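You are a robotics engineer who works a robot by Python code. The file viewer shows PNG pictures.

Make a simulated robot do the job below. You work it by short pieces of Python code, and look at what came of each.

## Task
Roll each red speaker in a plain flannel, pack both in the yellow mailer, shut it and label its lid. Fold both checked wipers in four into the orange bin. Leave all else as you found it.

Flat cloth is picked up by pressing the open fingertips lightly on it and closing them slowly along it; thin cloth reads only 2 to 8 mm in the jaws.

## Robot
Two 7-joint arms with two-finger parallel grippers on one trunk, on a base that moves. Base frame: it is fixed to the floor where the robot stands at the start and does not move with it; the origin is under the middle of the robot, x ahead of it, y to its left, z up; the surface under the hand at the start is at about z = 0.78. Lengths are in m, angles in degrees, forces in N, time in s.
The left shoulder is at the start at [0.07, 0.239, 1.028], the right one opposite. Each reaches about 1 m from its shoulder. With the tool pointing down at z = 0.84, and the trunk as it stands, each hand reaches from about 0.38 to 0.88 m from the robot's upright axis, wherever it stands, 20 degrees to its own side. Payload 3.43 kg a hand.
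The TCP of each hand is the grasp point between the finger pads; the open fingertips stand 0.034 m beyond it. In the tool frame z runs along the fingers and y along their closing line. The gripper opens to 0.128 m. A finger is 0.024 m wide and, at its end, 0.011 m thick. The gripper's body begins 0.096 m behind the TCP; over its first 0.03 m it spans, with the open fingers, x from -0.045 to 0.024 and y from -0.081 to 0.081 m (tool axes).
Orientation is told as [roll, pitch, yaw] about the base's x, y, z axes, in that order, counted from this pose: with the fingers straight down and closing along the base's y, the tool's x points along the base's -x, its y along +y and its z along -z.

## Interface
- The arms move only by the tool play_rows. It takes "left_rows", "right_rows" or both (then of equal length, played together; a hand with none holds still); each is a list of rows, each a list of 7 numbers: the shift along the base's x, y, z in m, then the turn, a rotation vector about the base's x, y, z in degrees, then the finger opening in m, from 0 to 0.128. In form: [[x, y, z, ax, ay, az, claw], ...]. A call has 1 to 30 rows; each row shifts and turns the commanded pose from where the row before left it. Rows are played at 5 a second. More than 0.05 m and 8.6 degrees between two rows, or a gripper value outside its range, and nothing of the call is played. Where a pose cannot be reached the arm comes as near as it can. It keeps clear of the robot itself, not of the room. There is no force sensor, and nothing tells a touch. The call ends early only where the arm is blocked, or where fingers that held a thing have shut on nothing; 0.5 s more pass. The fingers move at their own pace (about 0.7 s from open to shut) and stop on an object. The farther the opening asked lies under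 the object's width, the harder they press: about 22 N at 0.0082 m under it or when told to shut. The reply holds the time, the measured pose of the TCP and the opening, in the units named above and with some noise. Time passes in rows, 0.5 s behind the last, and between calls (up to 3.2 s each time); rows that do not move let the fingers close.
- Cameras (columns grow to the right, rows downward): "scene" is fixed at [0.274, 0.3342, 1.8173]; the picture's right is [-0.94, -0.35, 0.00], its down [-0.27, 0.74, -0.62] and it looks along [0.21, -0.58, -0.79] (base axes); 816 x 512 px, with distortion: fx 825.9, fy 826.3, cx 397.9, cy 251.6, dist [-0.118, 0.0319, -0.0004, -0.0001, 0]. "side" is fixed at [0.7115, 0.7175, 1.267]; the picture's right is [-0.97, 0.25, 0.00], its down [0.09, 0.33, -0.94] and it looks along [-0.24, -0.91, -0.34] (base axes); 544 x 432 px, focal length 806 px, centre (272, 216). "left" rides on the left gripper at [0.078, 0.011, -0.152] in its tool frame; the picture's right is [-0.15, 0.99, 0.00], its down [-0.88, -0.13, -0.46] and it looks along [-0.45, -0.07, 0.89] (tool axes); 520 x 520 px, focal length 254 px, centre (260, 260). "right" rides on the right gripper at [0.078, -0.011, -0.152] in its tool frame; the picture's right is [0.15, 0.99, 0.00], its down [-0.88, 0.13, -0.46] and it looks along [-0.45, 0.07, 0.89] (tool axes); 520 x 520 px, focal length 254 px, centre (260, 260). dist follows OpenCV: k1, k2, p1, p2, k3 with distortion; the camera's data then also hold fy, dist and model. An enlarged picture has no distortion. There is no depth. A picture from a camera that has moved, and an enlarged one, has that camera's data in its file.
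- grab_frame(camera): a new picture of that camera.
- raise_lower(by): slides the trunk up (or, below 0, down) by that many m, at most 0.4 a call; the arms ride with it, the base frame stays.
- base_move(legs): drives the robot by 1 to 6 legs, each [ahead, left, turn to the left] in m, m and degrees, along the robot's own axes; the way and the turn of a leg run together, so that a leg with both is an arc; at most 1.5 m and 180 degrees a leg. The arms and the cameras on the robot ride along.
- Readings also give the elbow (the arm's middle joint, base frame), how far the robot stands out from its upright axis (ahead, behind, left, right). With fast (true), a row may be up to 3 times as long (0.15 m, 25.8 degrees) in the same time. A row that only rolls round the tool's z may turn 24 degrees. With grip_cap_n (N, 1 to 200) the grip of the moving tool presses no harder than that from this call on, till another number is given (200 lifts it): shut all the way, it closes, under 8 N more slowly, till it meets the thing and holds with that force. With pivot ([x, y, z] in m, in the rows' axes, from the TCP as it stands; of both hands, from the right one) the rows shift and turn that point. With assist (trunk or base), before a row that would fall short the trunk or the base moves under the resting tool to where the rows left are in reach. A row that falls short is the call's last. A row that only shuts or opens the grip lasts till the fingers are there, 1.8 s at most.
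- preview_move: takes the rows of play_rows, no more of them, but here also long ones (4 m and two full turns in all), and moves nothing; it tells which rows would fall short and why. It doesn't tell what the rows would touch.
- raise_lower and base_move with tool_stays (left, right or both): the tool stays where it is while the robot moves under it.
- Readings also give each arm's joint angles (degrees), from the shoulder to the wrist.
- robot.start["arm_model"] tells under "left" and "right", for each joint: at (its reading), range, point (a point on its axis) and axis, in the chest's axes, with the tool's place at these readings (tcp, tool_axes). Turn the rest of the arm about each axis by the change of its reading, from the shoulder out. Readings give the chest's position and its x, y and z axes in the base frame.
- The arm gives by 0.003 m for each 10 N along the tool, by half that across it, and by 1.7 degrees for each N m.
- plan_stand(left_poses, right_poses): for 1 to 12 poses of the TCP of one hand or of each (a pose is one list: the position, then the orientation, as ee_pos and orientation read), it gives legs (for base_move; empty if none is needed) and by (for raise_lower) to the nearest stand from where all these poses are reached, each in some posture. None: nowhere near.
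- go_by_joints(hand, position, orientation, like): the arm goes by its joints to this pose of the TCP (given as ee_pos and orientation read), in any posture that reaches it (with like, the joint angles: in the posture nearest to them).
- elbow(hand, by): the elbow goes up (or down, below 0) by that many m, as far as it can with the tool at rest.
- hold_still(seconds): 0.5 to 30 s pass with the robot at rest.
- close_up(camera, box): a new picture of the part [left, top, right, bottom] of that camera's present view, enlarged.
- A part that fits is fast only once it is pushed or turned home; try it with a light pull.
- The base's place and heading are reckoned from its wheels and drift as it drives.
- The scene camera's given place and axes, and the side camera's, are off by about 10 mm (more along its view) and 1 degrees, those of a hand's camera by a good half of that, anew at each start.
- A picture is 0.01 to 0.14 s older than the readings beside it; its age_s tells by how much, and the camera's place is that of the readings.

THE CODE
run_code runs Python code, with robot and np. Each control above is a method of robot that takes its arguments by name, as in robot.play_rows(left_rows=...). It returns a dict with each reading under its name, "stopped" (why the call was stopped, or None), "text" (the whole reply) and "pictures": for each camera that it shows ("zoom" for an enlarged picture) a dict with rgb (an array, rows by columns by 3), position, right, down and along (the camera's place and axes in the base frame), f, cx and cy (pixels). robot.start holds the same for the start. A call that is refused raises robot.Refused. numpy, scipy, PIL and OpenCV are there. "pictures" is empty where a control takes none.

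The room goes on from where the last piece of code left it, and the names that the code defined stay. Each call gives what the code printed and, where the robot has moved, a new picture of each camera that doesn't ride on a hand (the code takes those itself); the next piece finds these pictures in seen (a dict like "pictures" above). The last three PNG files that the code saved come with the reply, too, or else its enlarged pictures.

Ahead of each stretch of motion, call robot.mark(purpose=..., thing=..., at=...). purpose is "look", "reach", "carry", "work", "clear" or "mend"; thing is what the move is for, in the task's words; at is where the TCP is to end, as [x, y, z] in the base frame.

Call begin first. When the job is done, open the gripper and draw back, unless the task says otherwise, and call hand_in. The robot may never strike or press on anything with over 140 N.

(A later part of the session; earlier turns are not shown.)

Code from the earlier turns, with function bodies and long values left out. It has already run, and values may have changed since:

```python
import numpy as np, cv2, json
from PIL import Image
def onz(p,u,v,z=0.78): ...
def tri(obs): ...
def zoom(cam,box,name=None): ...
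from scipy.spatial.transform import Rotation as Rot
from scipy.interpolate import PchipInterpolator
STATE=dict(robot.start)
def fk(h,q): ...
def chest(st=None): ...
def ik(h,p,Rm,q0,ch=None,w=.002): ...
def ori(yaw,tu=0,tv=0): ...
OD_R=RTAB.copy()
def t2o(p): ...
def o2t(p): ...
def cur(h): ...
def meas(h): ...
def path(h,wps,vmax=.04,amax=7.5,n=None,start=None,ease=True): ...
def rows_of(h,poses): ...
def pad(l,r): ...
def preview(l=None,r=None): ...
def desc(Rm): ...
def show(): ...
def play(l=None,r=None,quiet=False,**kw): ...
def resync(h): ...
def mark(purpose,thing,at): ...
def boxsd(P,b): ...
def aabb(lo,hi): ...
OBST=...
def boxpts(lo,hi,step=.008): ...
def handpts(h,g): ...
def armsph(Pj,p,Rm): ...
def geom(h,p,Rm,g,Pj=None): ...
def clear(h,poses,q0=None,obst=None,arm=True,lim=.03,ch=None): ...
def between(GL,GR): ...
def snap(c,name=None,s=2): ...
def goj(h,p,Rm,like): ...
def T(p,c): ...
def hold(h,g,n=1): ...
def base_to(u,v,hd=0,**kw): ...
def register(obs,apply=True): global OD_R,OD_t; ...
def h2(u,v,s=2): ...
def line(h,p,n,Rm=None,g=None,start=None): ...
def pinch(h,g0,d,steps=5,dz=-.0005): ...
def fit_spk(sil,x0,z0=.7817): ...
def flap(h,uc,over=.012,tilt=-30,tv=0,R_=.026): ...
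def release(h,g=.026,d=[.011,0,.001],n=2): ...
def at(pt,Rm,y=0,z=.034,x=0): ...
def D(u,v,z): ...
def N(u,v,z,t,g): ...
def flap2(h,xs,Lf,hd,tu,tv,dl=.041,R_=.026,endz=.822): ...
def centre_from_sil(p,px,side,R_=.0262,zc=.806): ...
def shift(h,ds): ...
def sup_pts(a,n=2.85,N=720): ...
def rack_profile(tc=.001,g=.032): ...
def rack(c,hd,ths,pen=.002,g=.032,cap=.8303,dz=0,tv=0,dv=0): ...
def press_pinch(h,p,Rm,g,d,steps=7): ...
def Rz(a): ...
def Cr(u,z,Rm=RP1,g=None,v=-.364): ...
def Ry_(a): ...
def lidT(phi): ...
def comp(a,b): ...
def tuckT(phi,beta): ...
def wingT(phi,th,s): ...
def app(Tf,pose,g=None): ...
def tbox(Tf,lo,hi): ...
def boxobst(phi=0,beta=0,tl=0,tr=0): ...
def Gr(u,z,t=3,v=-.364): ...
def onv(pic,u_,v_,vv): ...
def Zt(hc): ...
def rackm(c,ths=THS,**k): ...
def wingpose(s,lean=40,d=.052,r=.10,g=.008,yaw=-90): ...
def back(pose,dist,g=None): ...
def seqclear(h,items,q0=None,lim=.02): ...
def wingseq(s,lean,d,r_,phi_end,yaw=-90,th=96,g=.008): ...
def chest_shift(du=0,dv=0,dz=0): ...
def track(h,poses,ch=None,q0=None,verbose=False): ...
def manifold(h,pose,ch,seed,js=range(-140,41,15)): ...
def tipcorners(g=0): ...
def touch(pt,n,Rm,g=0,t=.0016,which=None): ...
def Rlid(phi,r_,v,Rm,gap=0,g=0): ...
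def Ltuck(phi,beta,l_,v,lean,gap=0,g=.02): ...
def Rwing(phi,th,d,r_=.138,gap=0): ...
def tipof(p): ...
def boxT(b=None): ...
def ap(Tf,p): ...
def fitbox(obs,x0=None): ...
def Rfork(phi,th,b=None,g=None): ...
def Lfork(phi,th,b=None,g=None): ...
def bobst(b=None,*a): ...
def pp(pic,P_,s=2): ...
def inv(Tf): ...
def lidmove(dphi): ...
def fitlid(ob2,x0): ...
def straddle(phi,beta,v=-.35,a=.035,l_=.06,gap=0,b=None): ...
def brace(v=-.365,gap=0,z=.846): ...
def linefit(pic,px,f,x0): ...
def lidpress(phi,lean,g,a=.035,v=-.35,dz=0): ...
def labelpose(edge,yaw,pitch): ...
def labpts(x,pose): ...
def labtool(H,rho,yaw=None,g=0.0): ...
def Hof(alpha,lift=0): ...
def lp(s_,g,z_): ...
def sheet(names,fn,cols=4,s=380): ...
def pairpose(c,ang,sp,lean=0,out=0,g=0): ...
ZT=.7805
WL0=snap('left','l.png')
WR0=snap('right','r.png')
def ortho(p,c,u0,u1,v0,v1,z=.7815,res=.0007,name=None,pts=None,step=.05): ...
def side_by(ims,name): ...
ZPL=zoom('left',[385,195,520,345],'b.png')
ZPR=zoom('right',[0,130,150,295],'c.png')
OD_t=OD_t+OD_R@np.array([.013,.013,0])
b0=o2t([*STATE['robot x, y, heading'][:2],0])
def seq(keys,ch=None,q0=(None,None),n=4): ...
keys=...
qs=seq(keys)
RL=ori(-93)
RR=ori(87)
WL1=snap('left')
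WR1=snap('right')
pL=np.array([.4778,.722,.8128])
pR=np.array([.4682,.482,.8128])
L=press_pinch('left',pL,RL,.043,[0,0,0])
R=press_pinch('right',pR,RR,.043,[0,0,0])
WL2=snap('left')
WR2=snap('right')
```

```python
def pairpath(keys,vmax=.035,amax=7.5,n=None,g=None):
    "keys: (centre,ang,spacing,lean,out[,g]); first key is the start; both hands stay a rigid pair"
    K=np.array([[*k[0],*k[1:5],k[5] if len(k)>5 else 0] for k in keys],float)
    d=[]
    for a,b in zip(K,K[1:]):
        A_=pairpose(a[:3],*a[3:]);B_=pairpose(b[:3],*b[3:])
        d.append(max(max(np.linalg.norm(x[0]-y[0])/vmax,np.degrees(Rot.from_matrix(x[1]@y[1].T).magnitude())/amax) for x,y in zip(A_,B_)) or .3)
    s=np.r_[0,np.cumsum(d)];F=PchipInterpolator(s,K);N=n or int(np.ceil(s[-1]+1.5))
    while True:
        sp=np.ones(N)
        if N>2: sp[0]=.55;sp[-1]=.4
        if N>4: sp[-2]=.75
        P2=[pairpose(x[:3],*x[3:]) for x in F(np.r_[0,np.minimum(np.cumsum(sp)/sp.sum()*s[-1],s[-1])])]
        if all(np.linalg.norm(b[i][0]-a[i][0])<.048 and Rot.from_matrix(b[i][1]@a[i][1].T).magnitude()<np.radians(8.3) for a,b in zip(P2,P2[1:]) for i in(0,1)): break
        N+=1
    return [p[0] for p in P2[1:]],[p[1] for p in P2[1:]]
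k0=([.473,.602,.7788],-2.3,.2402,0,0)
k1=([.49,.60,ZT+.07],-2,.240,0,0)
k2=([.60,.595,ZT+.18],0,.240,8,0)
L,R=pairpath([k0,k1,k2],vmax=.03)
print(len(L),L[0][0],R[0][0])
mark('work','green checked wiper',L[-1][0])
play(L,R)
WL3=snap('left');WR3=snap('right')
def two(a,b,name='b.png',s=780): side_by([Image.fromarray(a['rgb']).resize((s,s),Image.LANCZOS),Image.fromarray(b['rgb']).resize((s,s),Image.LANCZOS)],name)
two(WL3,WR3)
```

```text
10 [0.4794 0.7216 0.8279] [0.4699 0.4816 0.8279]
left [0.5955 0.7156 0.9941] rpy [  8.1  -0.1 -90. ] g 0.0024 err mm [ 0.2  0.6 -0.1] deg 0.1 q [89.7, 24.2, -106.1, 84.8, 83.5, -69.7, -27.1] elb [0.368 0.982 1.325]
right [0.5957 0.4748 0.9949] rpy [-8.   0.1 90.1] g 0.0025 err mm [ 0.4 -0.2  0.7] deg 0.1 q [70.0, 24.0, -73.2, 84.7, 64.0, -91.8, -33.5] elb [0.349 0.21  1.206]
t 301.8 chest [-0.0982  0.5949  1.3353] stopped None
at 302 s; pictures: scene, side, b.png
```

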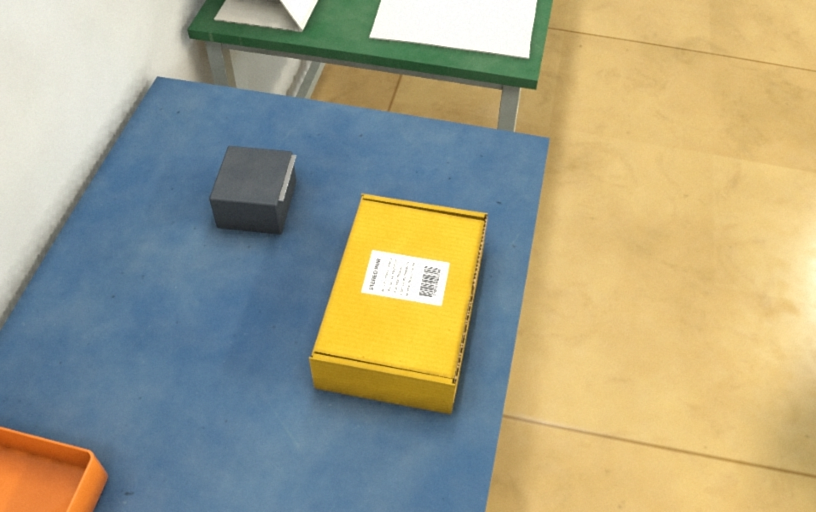

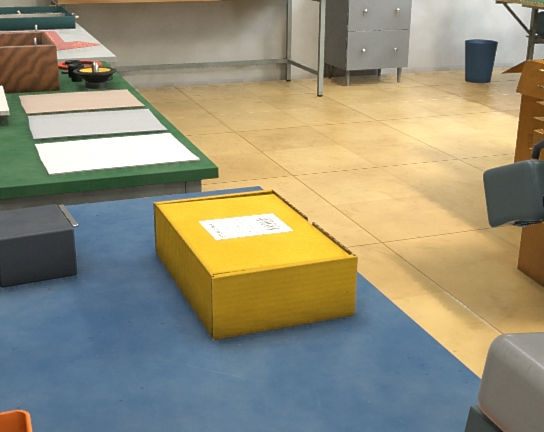

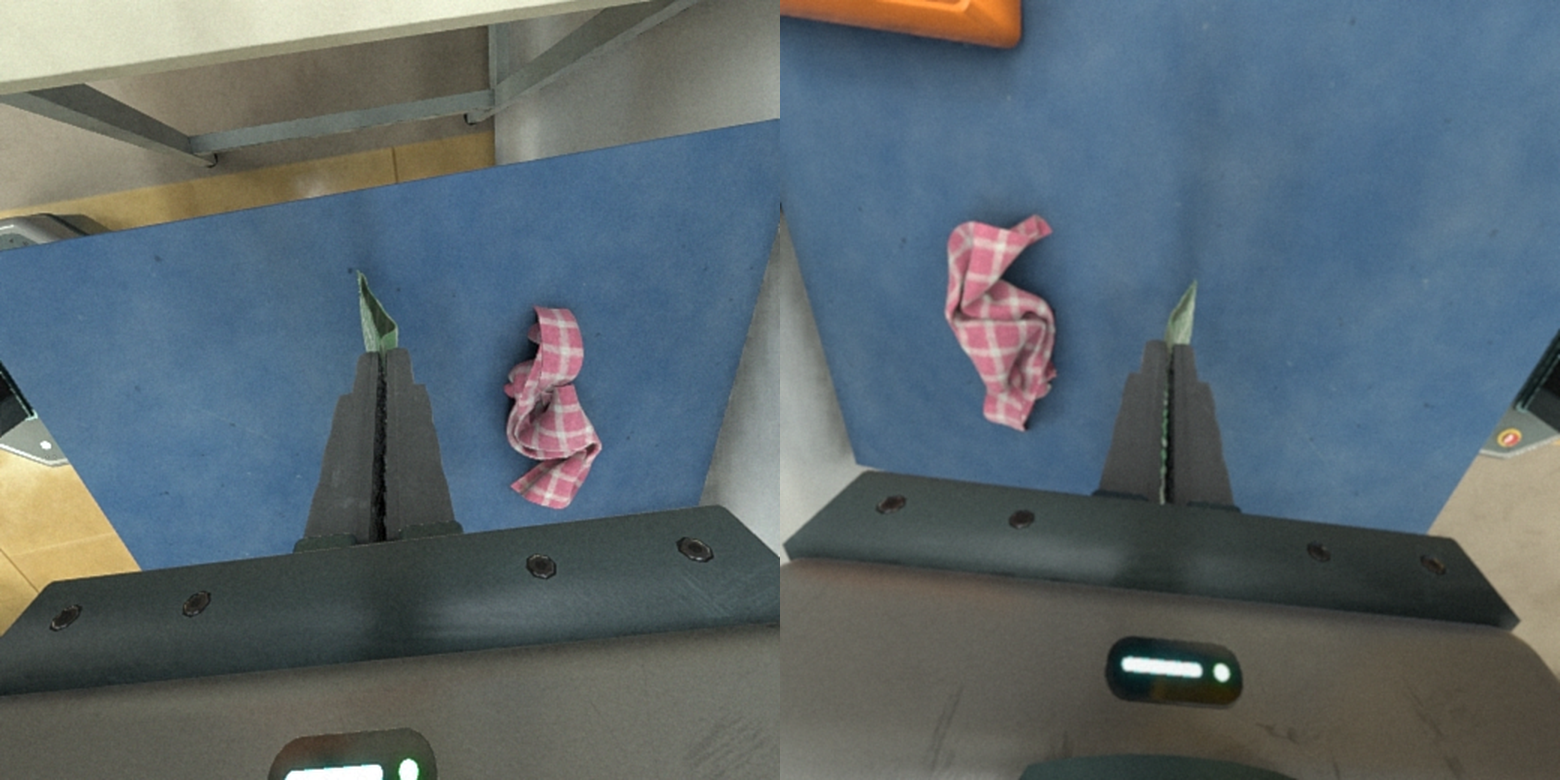

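```python
ZPL2=zoom('left',[300,190,450,350],'a.png');ZPR2=zoom('right',[85,130,235,300],'c.png')
for p_ in (WL3,WR3,ZPL2,ZPR2): p_['od']=(OD_R.copy(),OD_t.copy())
k3=([.575,.595,ZT+.152],0,.240,12,0);k4=([.475,.595,ZT+.055],0,.240,28,0);k5=([.405,.595,ZT+.014],0,.240,35,0)
L1_,R1_=pairpath([k2,k3,k4,k5],vmax=.028)
k5o=k5+(.016,)
k6=([.378,.595,ZT+.05],0,.240,33,0,.02);k7=([.43,.595,ZT+.085],-45,.2,14,3,.035);k8=([.475,.595,ZT+.065],-90,.13,0,6,.043)
L2_,R2_=pairpath([k5o,k6,k7,k8],vmax=.035)
TAB={'table':OBST['table']}
GL,qL=clear('left',L1_+L2_,obst=TAB);GR,qR=clear('right',R1_+R2_,obst=TAB);between(GL,GR)
print(len(L1_),len(L2_));preview((L1_+L2_)[:30],(R1_+R2_)[:30])
```

```text
left n 30 {('fing', 'table'): (0.0082, 11)} ikerr 0.0 q [  82.    5. -115.   64.  100.  -67. -122.]
right n 30 {('fing', 'table'): (0.0082, 11)} ikerr 0.0 q [  37.   10.  -57.  104.   34. -111.   65.]
hand to hand (0.0642, 29, 'arm', 'arm')
12 18
every row is in reach
at 304 s; pictures: scene, side, a.png, c.png
```

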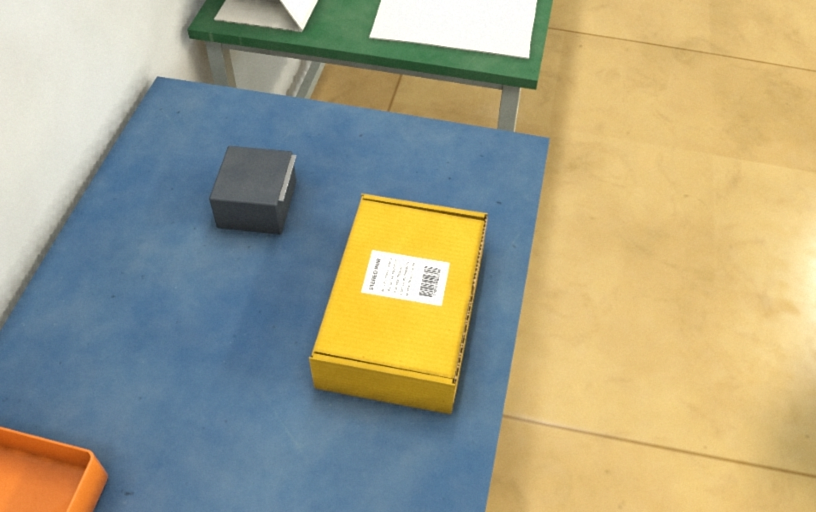

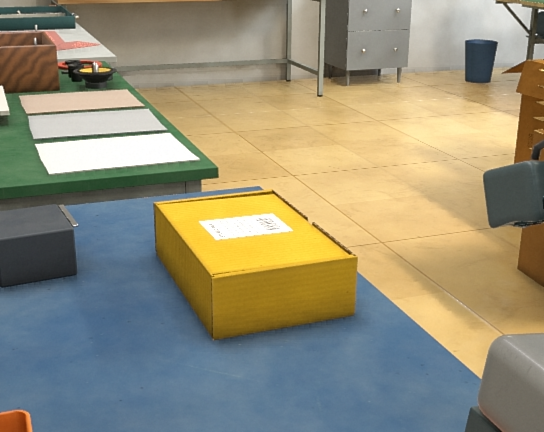

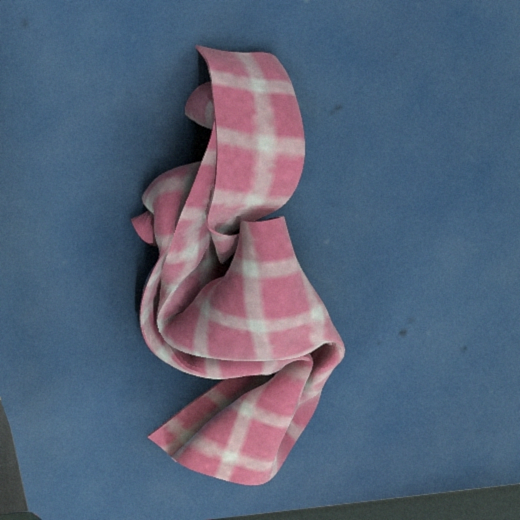

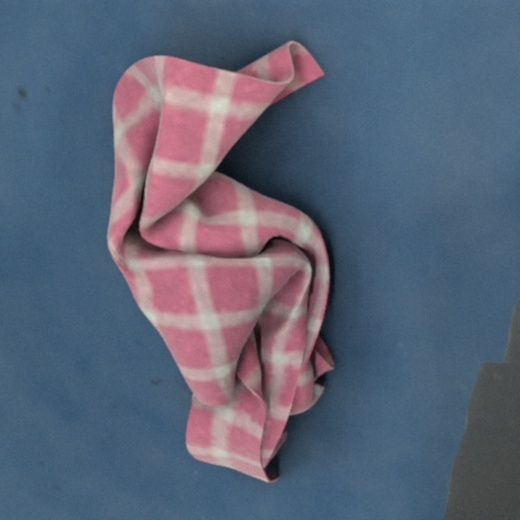

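```python
mark('work','green checked wiper',L1_[-1][0])
play(L1_,R1_)
WL4=snap('left');WR4=snap('right');two(WL4,WR4)
```

```text
left [0.3857 0.7157 0.8221] rpy [ 34.8  -0.1 -89.9] g 0.0024 err mm [ 0.2  0.7 -0.3] deg 0.2 q [65.3, 28.8, -120.5, 120.6, 13.0, -81.6, 25.3] elb [0.311 1.017 1.16 ]
right [0.3862 0.4744 0.8232] rpy [-34.8   0.2  89.8] g 0.0025 err mm [ 0.7 -0.6  0.8] deg 0.4 q [41.6, 34.2, -90.1, 120.6, 6.6, -86.8, -0.3] elb [0.213 0.141 1.059]
t 306.7 chest [-0.1003  0.5947  1.337 ] stopped None
at 307 s; pictures: scene, side, b.png
```

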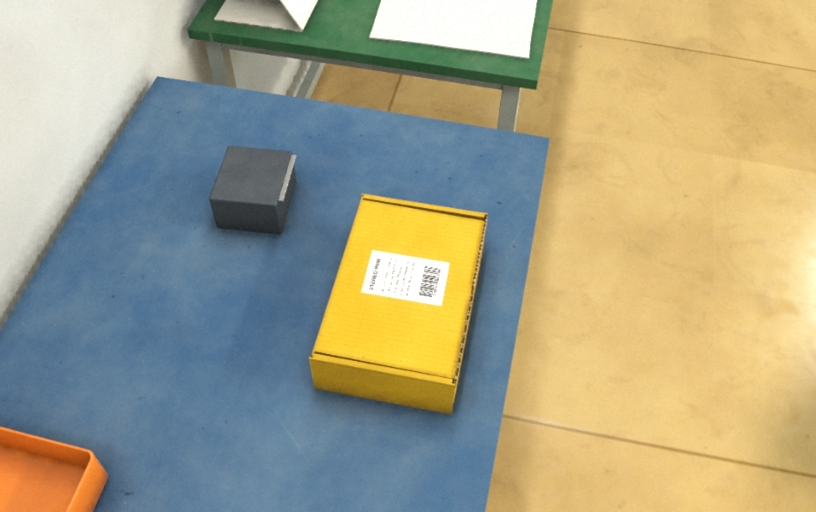

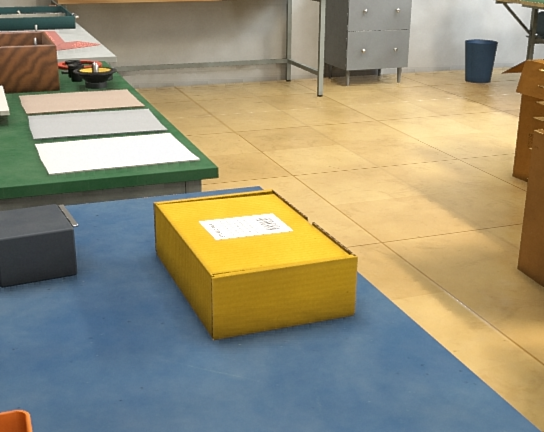

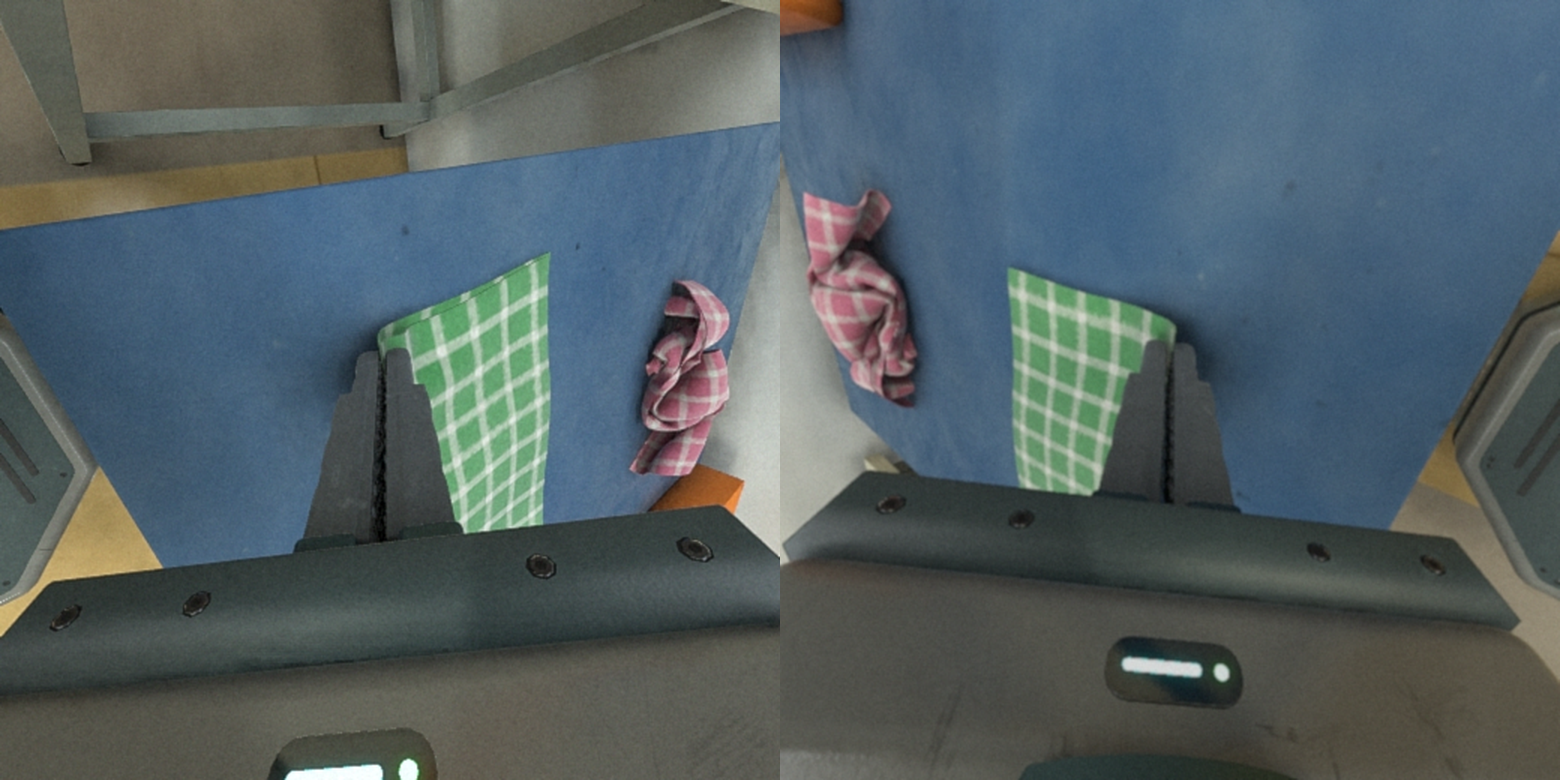

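```python
ZPL3=zoom('left',[380,180,520,325],'a.png');ZPR3=zoom('right',[0,120,150,280],'c.png')
for p_ in (WL4,WR4,ZPL3,ZPR3): p_['od']=(OD_R.copy(),OD_t.copy())
a=onz(T(WL4,'left'),549/1.5,253/1.5,.783);b=onz(T(WR4,'right'),(1008-780)/1.5,267/1.5,.783);print(a,b)
cu=(a[0]+b[0])/2-.083;cv_=(a[1]+b[1])/2
k8=([cu,cv_,ZT+.06],-90,.13,0,6,.043)
L2_,R2_=pairpath([k5o,k6,k7,k8],vmax=.035)
mark('clear','green checked wiper',L2_[2][0])
play(hold('left',.016)+L2_[:3],hold('right',.016)+R2_[:3],quiet=True) if False else None
mark('reach','green checked wiper',L2_[-1][0])
play(hold('left',.016)+L2_,hold('right',.016)+R2_)
WL5=snap('left');WR5=snap('right');two(WL5,WR5)
side_by([ortho(WL5,'left',.32,.62,.42,.78,res=.0005,z=.784),ortho(WR5,'right',.32,.62,.42,.78,res=.0005,z=.784)],'d.png')
```

```text
[0.5527 0.7447 0.783 ] [0.561  0.4586 0.783 ]
left [0.5429 0.6019 0.8737] rpy [   0.3   -6.3 -179.9] g 0.0434 err mm [ 0.5  0.2 -0.6] deg 0.4 q [83.5, 5.2, -118.6, 65.7, 102.4, -63.7, -122.3] elb [0.39  0.845 1.273]
right [0.4052 0.6011 0.8753] rpy [ 0.1 -6.   0.1] g 0.0426 err mm [-0.1 -0.6  1. ] deg 0.1 q [50.8, 15.2, -76.4, 103.9, 47.2, -98.5, 79.9] elb [0.297 0.274 1.076]
t 312.3 chest [-0.0989  0.5946  1.3359] stopped None
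at 312 s; pictures: scene, side, c.png, b.png, d.png
```

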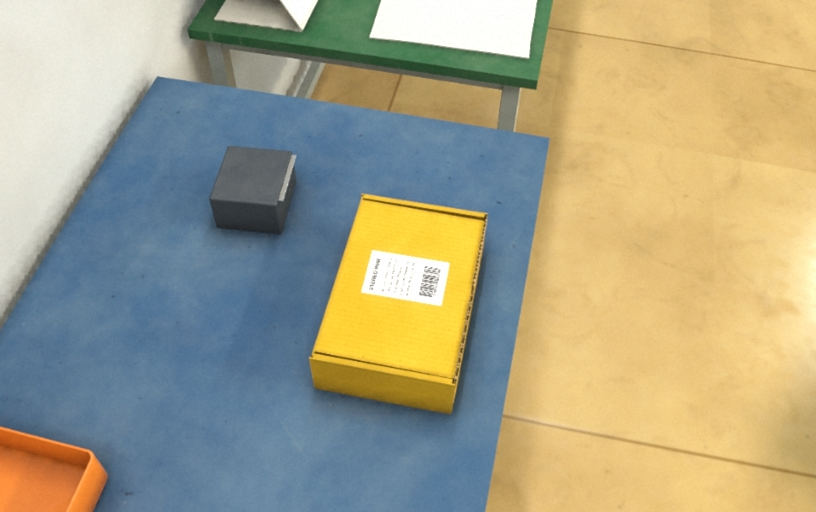

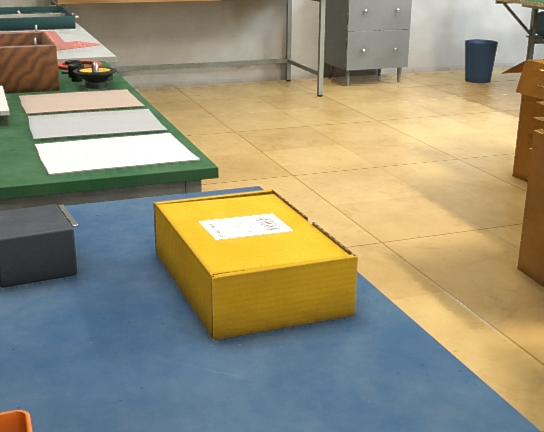

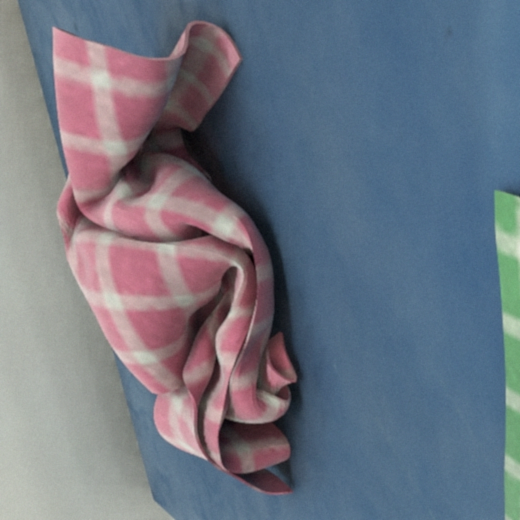

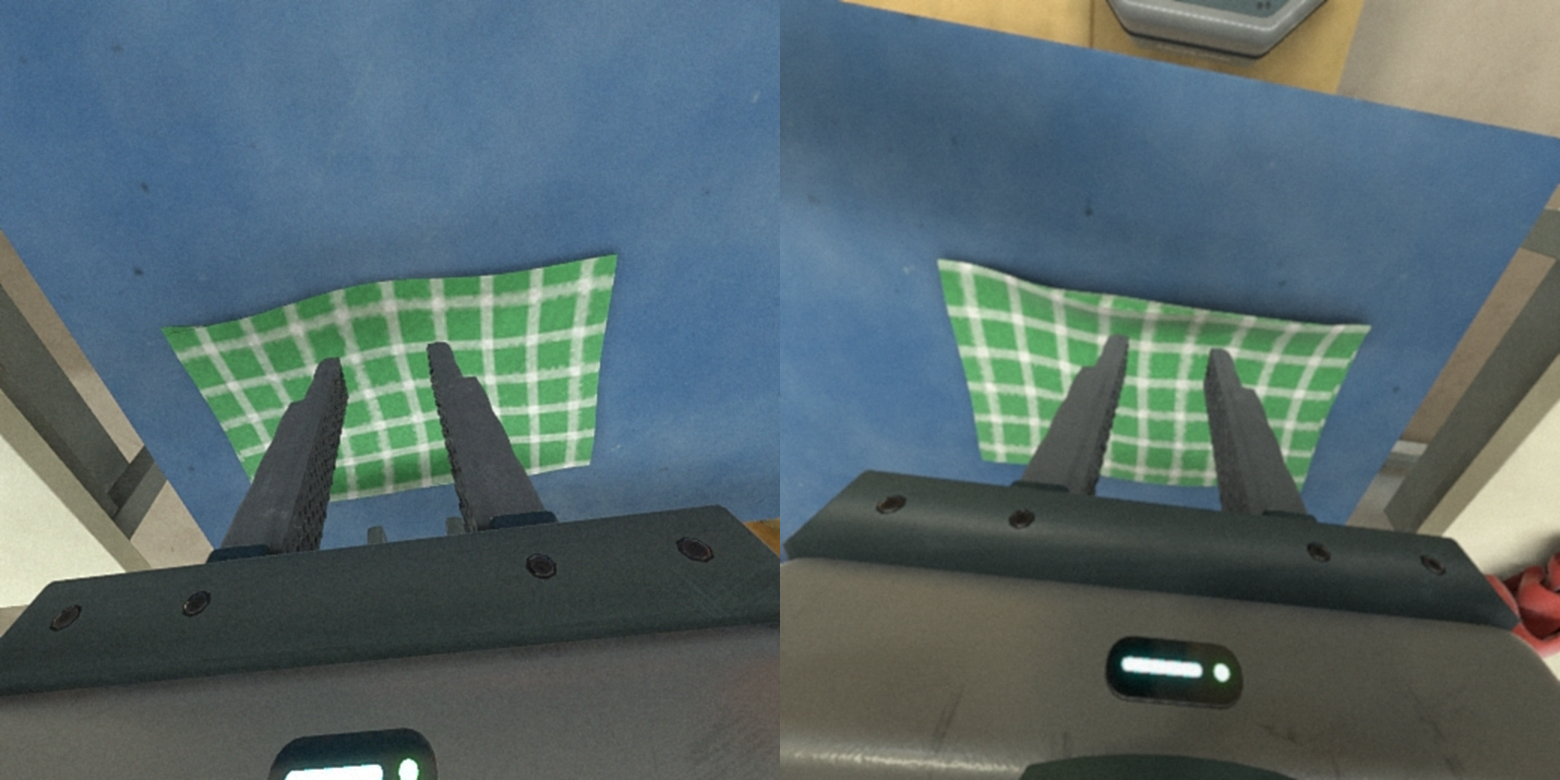

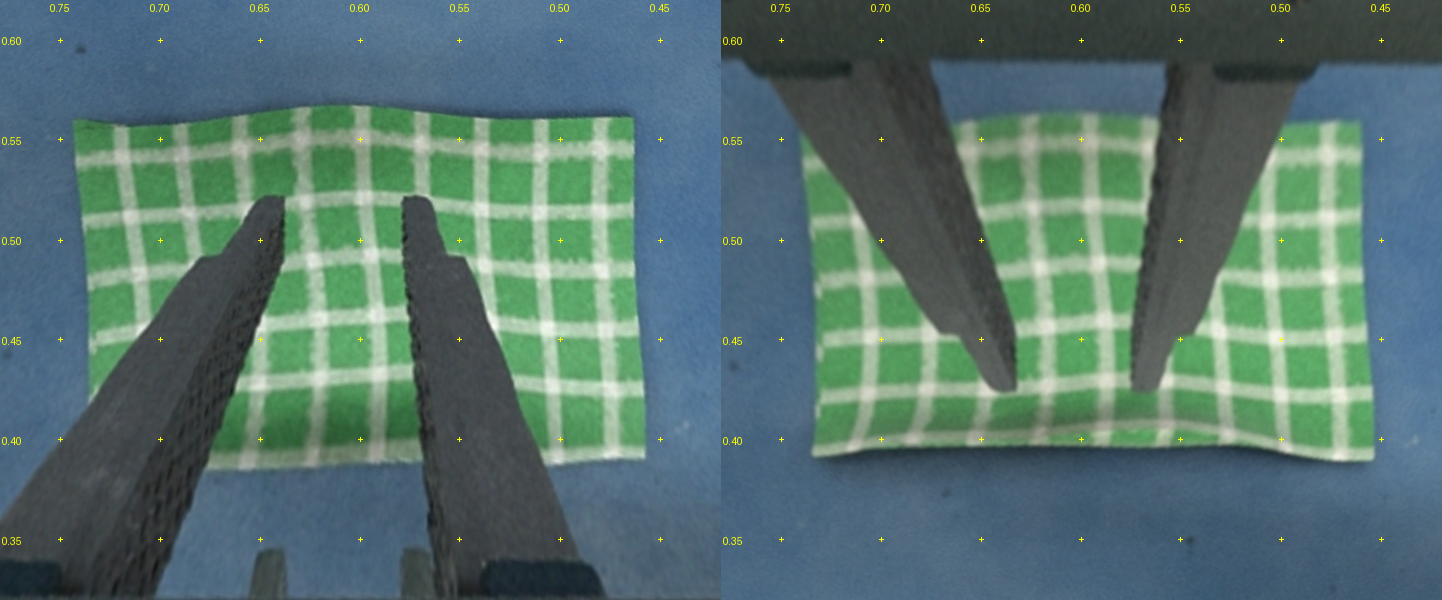

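```python
kp=([.4805,.5988,.7800],-87,.125,0,3,.05)
(pL,RL,_),(pR,RR,_)=pairpose(*kp);print(pL,pR)
La,Ra=pairpath([k8,([.4805,.5988,.797],-87,.125,0,3,.05)],n=3)
def pinch_rows(h,start,p,Rm,g,steps=7):
    o=line(h,p,3,Rm,g,start=start);o.append(o[-1])
    return o+[(p,Rm,g*(1-i/steps)) for i in range(1,steps+1)]+[(p,Rm,0)]
L=La+pinch_rows('left',La[-1],pL,RL,.05);R=Ra+pinch_rows('right',Ra[-1],pR,RR,.05)
GL,_=clear('left',L,obst=TAB);GR,_=clear('right',R,obst=TAB);between(GL,GR);preview(L,R)
```

```text
[0.5447 0.6022 0.814 ] [0.4163 0.5954 0.814 ]
left n 15 {('fing', 'table'): (-0.0006, 14)} ikerr 0.0 q [  78.    3. -121.   60.   98.  -58. -119.]
right n 15 {('fing', 'table'): (-0.0006, 14)} ikerr 0.0 q [ 48.  15. -78.  94.  47. -91.  71.]
hand to hand (0.0372, 5, 'arm', 'arm')
every row is in reach
at 312 s; pictures: scene, side
```

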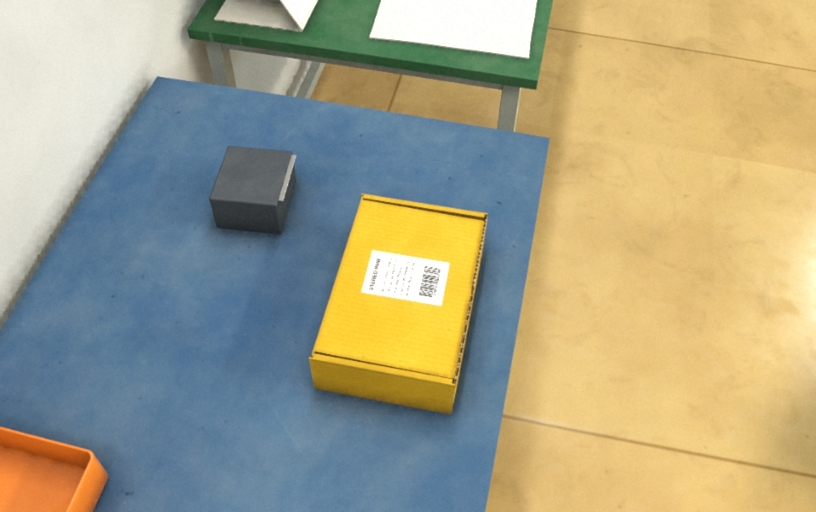

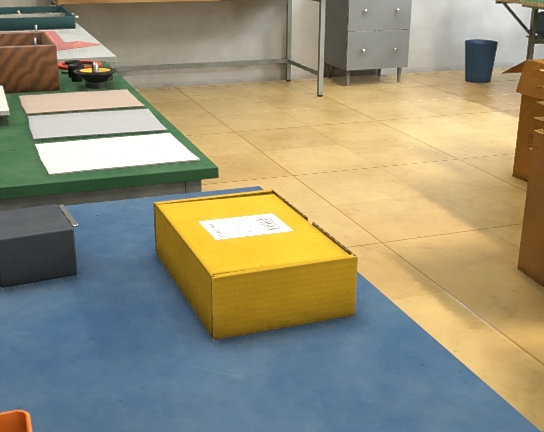

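```python
mark('work','green checked wiper',pL)
play(L[:7],R[:7])
dl=meas('left')[0][2]-pL[2];dr=meas('right')[0][2]-pR[2];print(dl,dr)
if min(dl,dr)>.002:
    play(L[7:],R[7:])
WL6=snap('left');WR6=snap('right');two(WL6,WR6)
side_by([ortho(WL6,'left',.32,.62,.42,.78,res=.0005,z=.784),ortho(WR6,'right',.32,.62,.42,.78,res=.0005,z=.784)],'d.png')
```

```text
left [0.5445 0.6017 0.8167] rpy [   0.    -3.  -177.2] g 0.0484 err mm [-0.2 -0.5  2.7] deg 0.2 q [78.8, 3.2, -121.3, 61.5, 98.3, -58.1, -119.1] elb [0.383 0.831 1.237]
right [0.4166 0.5955 0.8169] rpy [ 0.3 -2.9  3.1] g 0.048 err mm [0.3 0.1 2.9] deg 0.3 q [48.4, 14.9, -77.7, 94.5, 47.3, -91.2, 71.1] elb [0.285 0.277 1.061]
t 314.5 chest [-0.1006  0.5945  1.3362] stopped None
0.002746595818344244 0.002946595818344222
left [0.5446 0.6015 0.8166] rpy [   0.    -2.9 -177.1] g 0.0071 err mm [-0.1 -0.7  2.6] deg 0.2 q [78.9, 3.2, -121.3, 61.6, 98.1, -58.0, -118.7] elb [0.383 0.831 1.237]
right [0.4167 0.5958 0.8172] rpy [ 0.4 -3.2  3.1] g 0.0085 err mm [0.4 0.4 3.2] deg 0.5 q [48.3, 15.0, -77.7, 94.7, 47.0, -91.1, 71.2] elb [0.285 0.276 1.061]
t 321.6 chest [-0.1003  0.5948  1.3361] stopped None
at 322 s; pictures: scene, side, b.png, d.png
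```

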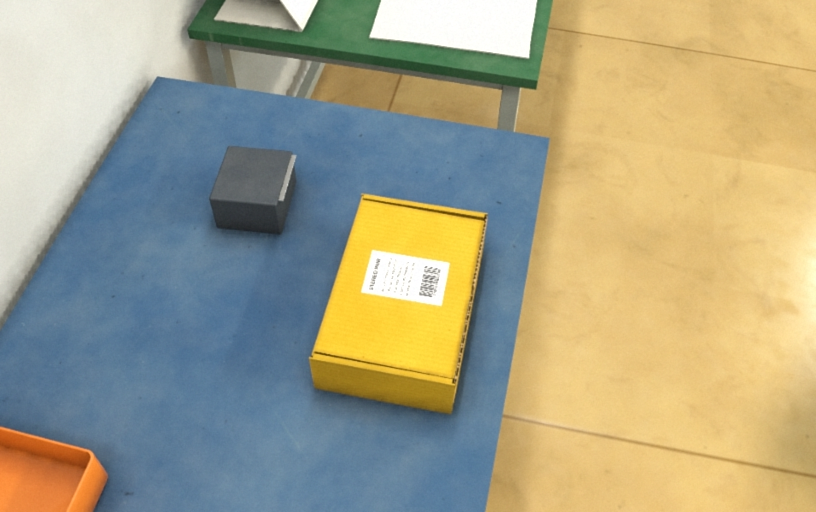

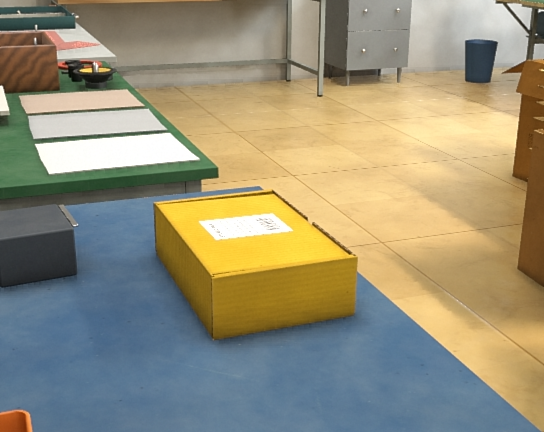

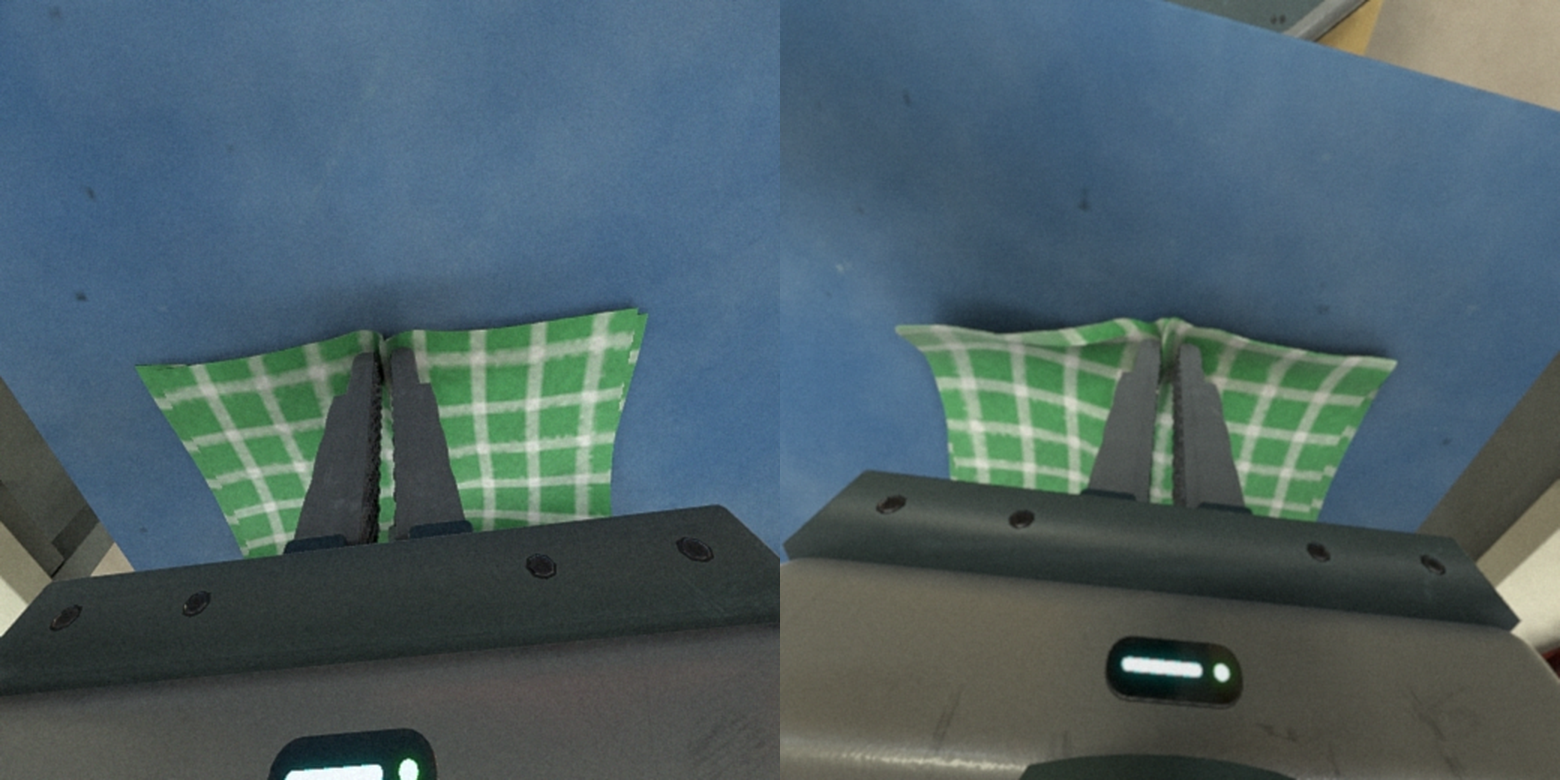

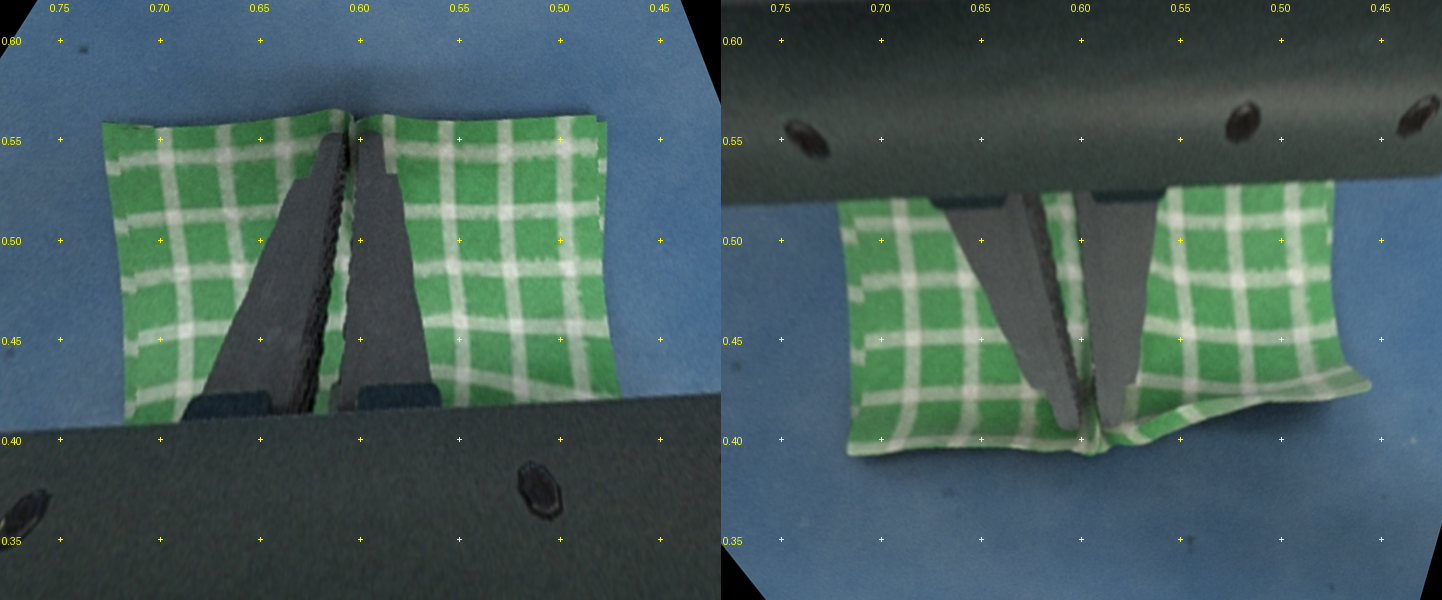

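```python
kp0=([.4805,.5988,.7800],-87,.125,0,3,0)
ka=([.485,.598,ZT+.07],-86,.125,0,3,0)
kb=([.52,.597,ZT+.16],-65,.125,6,3,0)
kc=([.60,.595,ZT+.235],0,.125,18,3,0)
L,R=pairpath([kp0,ka,kb],vmax=.028)
L2_,R2_=pairpath([kb,kc],vmax=.03,amax=6)
GL,_=clear('left',L+L2_,obst=TAB);GR,_=clear('right',R+R2_,obst=TAB);between(GL,GR);preview(L+L2_,R+R2_)
mark('work','green checked wiper',L[-1][0])
play(L,R)
WL7=snap('left');WR7=snap('right');two(WL7,WR7)
zoom('left',[190,150,320,280],'a.png');zoom('right',[190,150,320,280],'c.png');
```

```text
left n 21 {('fing', 'table'): (0.0138, 0)} ikerr 0.0 q [ 106.   17. -125.   93.   86.  -52.  -12.]
right n 21 {('fing', 'table'): (0.0138, 0)} ikerr 0.0 q [ 77.  23. -81.  93.  63. -85. -22.]
hand to hand (0.0375, 0, 'arm', 'arm')
every row is in reach
left [0.5766 0.6275 0.9745] rpy [   6.    -3.3 -155.2] g 0.0025 err mm [-0.2  0.1  0.2] deg 0.3 q [93.6, 13.2, -117.6, 76.0, 104.9, -59.3, -97.6] elb [0.389 0.905 1.349]
right [0.4606 0.5728 0.9752] rpy [-5.8 -2.7 25.2] g 0.0027 err mm [ 0.3 -0.3  0.9] deg 0.4 q [66.9, 16.7, -79.1, 101.5, 63.1, -101.1, 55.3] elb [0.353 0.263 1.178]
t 324.1 chest [-0.0984  0.595   1.3368] stopped None
at 324 s; pictures: scene, side, b.png, a.png, c.png
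```

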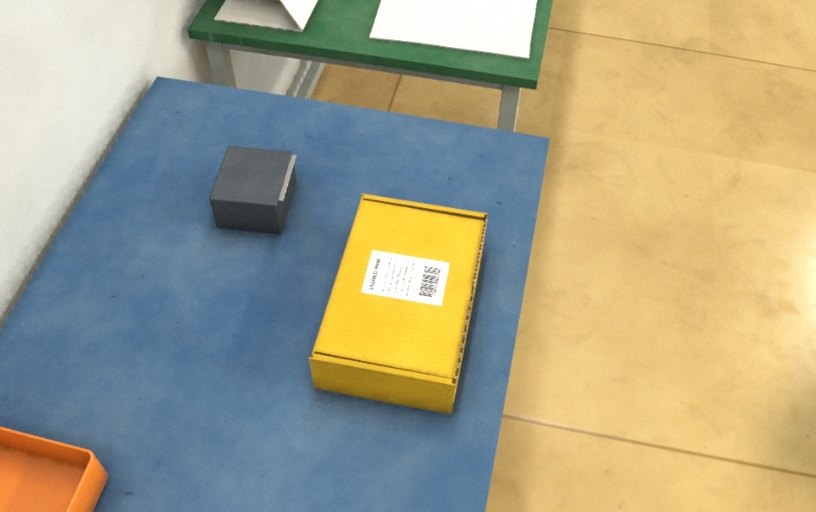

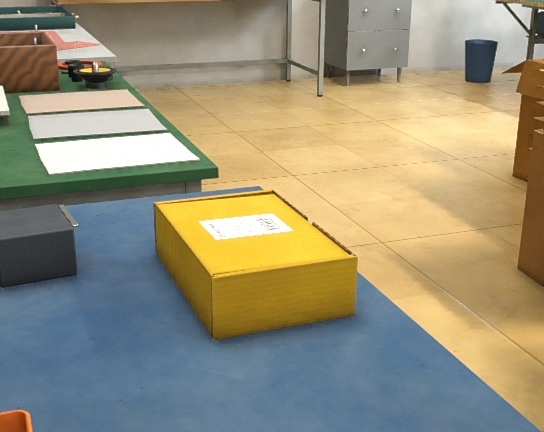

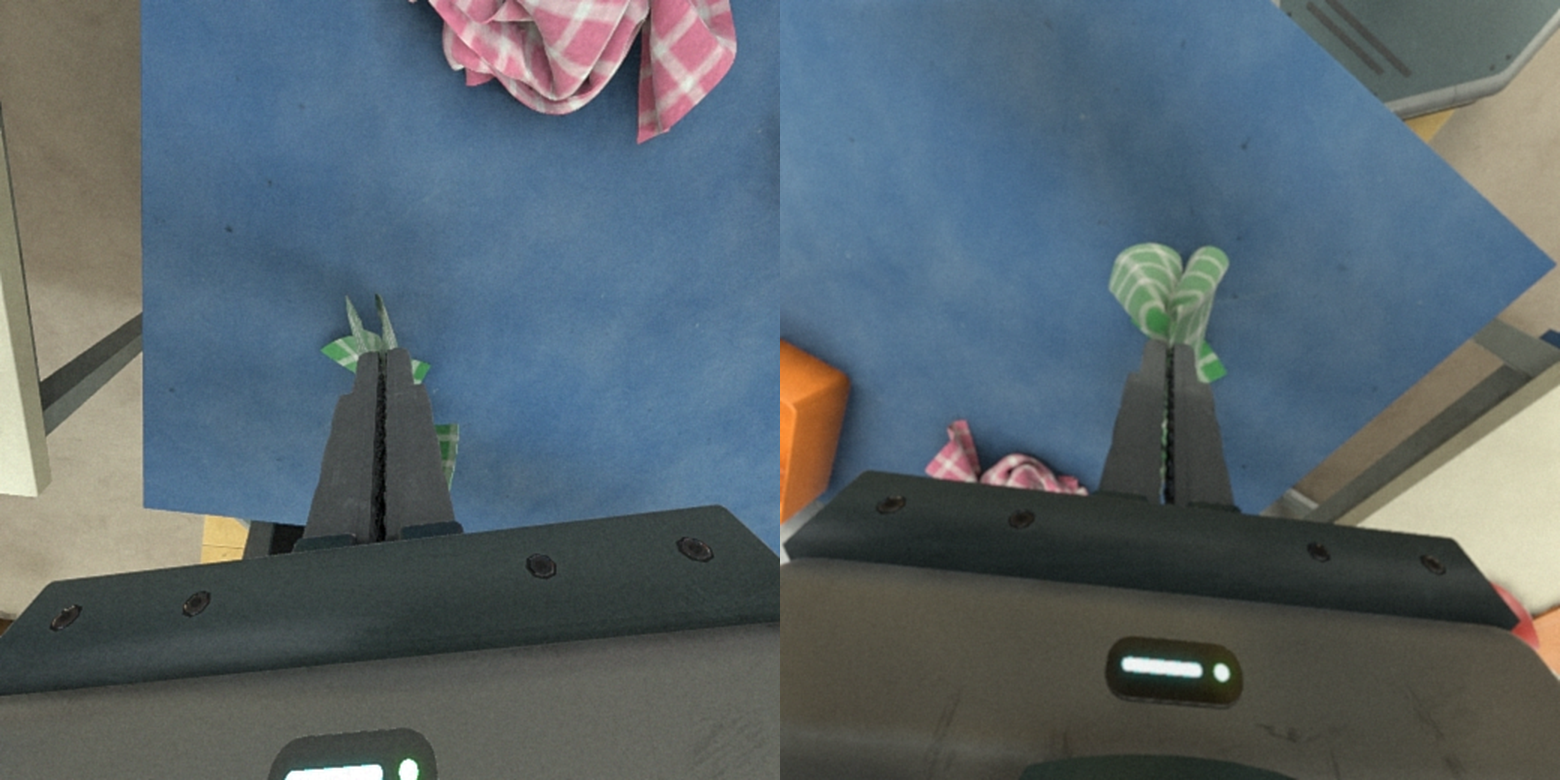

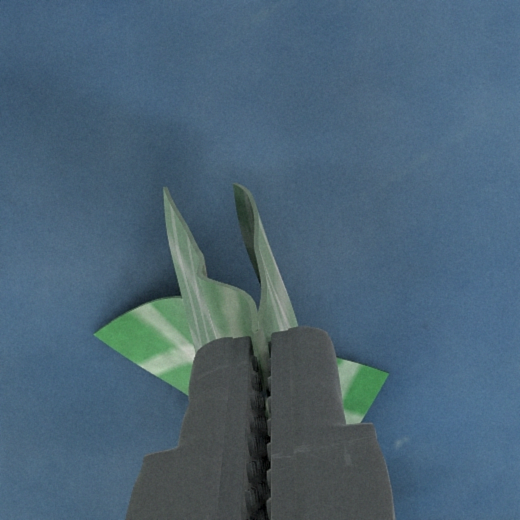

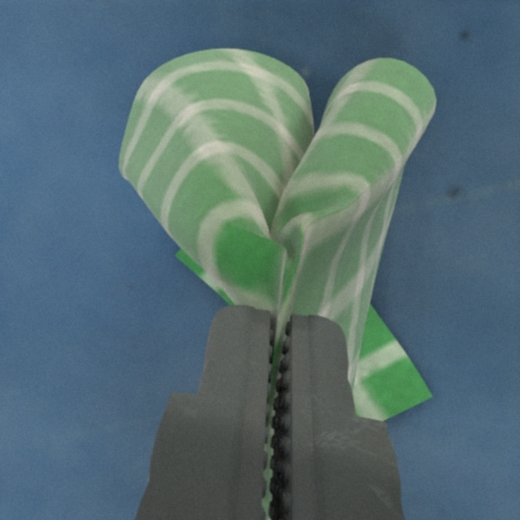

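```python
ZA_=zoom('left',[200,170,330,340],'a.png');ZB_=zoom('right',[205,150,320,280],'c.png')
print(ZA_['rgb'].shape,ZB_['rgb'].shape)
TL7=T(WL7,'left');TR7=T(WR7,'right')
f=lambda x,y:(190+x/4-.375,150+y/4-.375)
for n,(a,b) in dict(lowL=((95,335),(432,397)),lowR=((389,373),(176,253))).items():
    print(n,tri([(TL7,*f(*a)),(TR7,*f(*b))]))
    print('  on table',onz(TL7,*f(*a),.782).round(3),onz(TR7,*f(*b),.782).round(3))
for z_ in(.78,.80,.82): print(z_,onz(TL7,*f(165,187),z_).round(3),onz(TL7,*f(235,183),z_).round(3),onz(TL7,459/1.5,425/1.5,z_).round(3))
print(tipof(meas('left')) if False else (meas('left')[0]+meas('left')[1][:,2]*.034),(meas('right')[0]+meas('right')[1][:,2]*.034))
```

```text
(520, 520, 3) (520, 520, 3)
lowL (array([0.511 , 0.6528, 0.7808]), [0.0014, 0.0014])
  on table [0.511 0.654 0.782] [0.511 0.651 0.782]
lowR (array([0.5199, 0.5441, 0.7782]), [0.0015, 0.0015])
  on table [0.521 0.547 0.782] [0.519 0.543 0.782]
0.78 [0.567 0.642 0.78 ] [0.574 0.62  0.78 ] [0.458 0.491 0.78 ]
0.8 [0.572 0.644 0.8  ] [0.579 0.623 0.8  ] [0.469 0.501 0.8  ]
0.82 [0.577 0.645 0.82 ] [0.584 0.626 0.82 ] [0.481 0.512 0.82 ]
[0.5763 0.6234 0.9407] [0.4635 0.5703 0.9414]
at 324 s; pictures: a.png, c.png
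```

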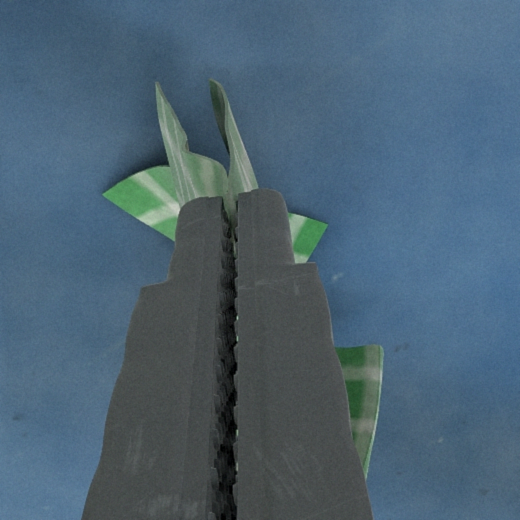

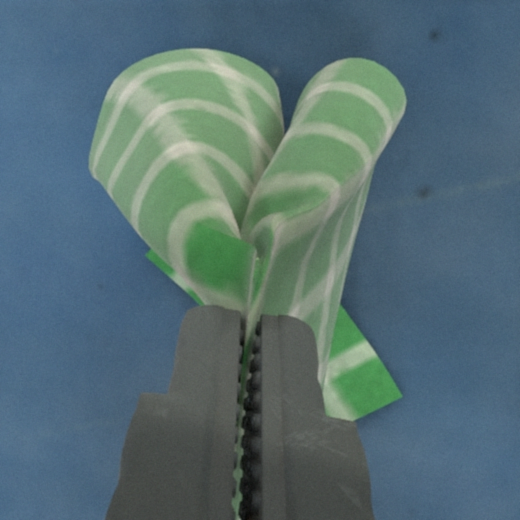

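```python
k9=([.44,.615,ZT+.148],-35,.125,6,3,0);k10=([.395,.63,ZT+.11],-10,.125,8,3,0);k11=([.325,.635,ZT+.02],0,.125,14,3,0)
L,R=pairpath([kb,k9,k10,k11],vmax=.028,amax=6.5)
GL,_=clear('left',L,obst=TAB);GR,_=clear('right',R,obst=TAB);between(GL,GR);preview(L,R)
mark('mend','green checked wiper',L[-1][0])
play(L,R)
WL8=snap('left');WR8=snap('right');two(WL8,WR8)
side_by([ortho(WL8,'left',.27,.62,.42,.80,res=.0005,z=.783),ortho(WR8,'right',.27,.62,.42,.80,res=.0005,z=.783)],'d.png')
```

```text
left n 15 {('fing', 'table'): (0.0172, 14)} ikerr 0.0 q [  77.   25. -128.  125.   37.  -68.   29.]
right n 15 {('fing', 'table'): (0.0172, 14)} ikerr 0.0 q [  57.   22. -102.  120.   37.  -86.   13.]
hand to hand (0.0491, 0, 'body', 'body')
every row is in reach
left [0.3165 0.6987 0.8342] rpy [ 13.9  -2.9 -90.7] g 0.0025 err mm [-0.3 -0.6  0.8] deg 0.1 q [76.0, 25.5, -126.7, 125.2, 36.7, -68.8, 28.1] elb [0.346 0.996 1.223]
right [0.3165 0.5703 0.8349] rpy [-13.8  -2.9  90.6] g 0.0027 err mm [-0.3 -0.4  1.5] deg 0.3 q [56.7, 21.9, -101.5, 119.8, 36.9, -86.5, 13.2] elb [0.304 0.226 1.108]
t 327.9 chest [-0.1     0.5952  1.3378] stopped None
at 328 s; pictures: scene, side, b.png, d.png
```

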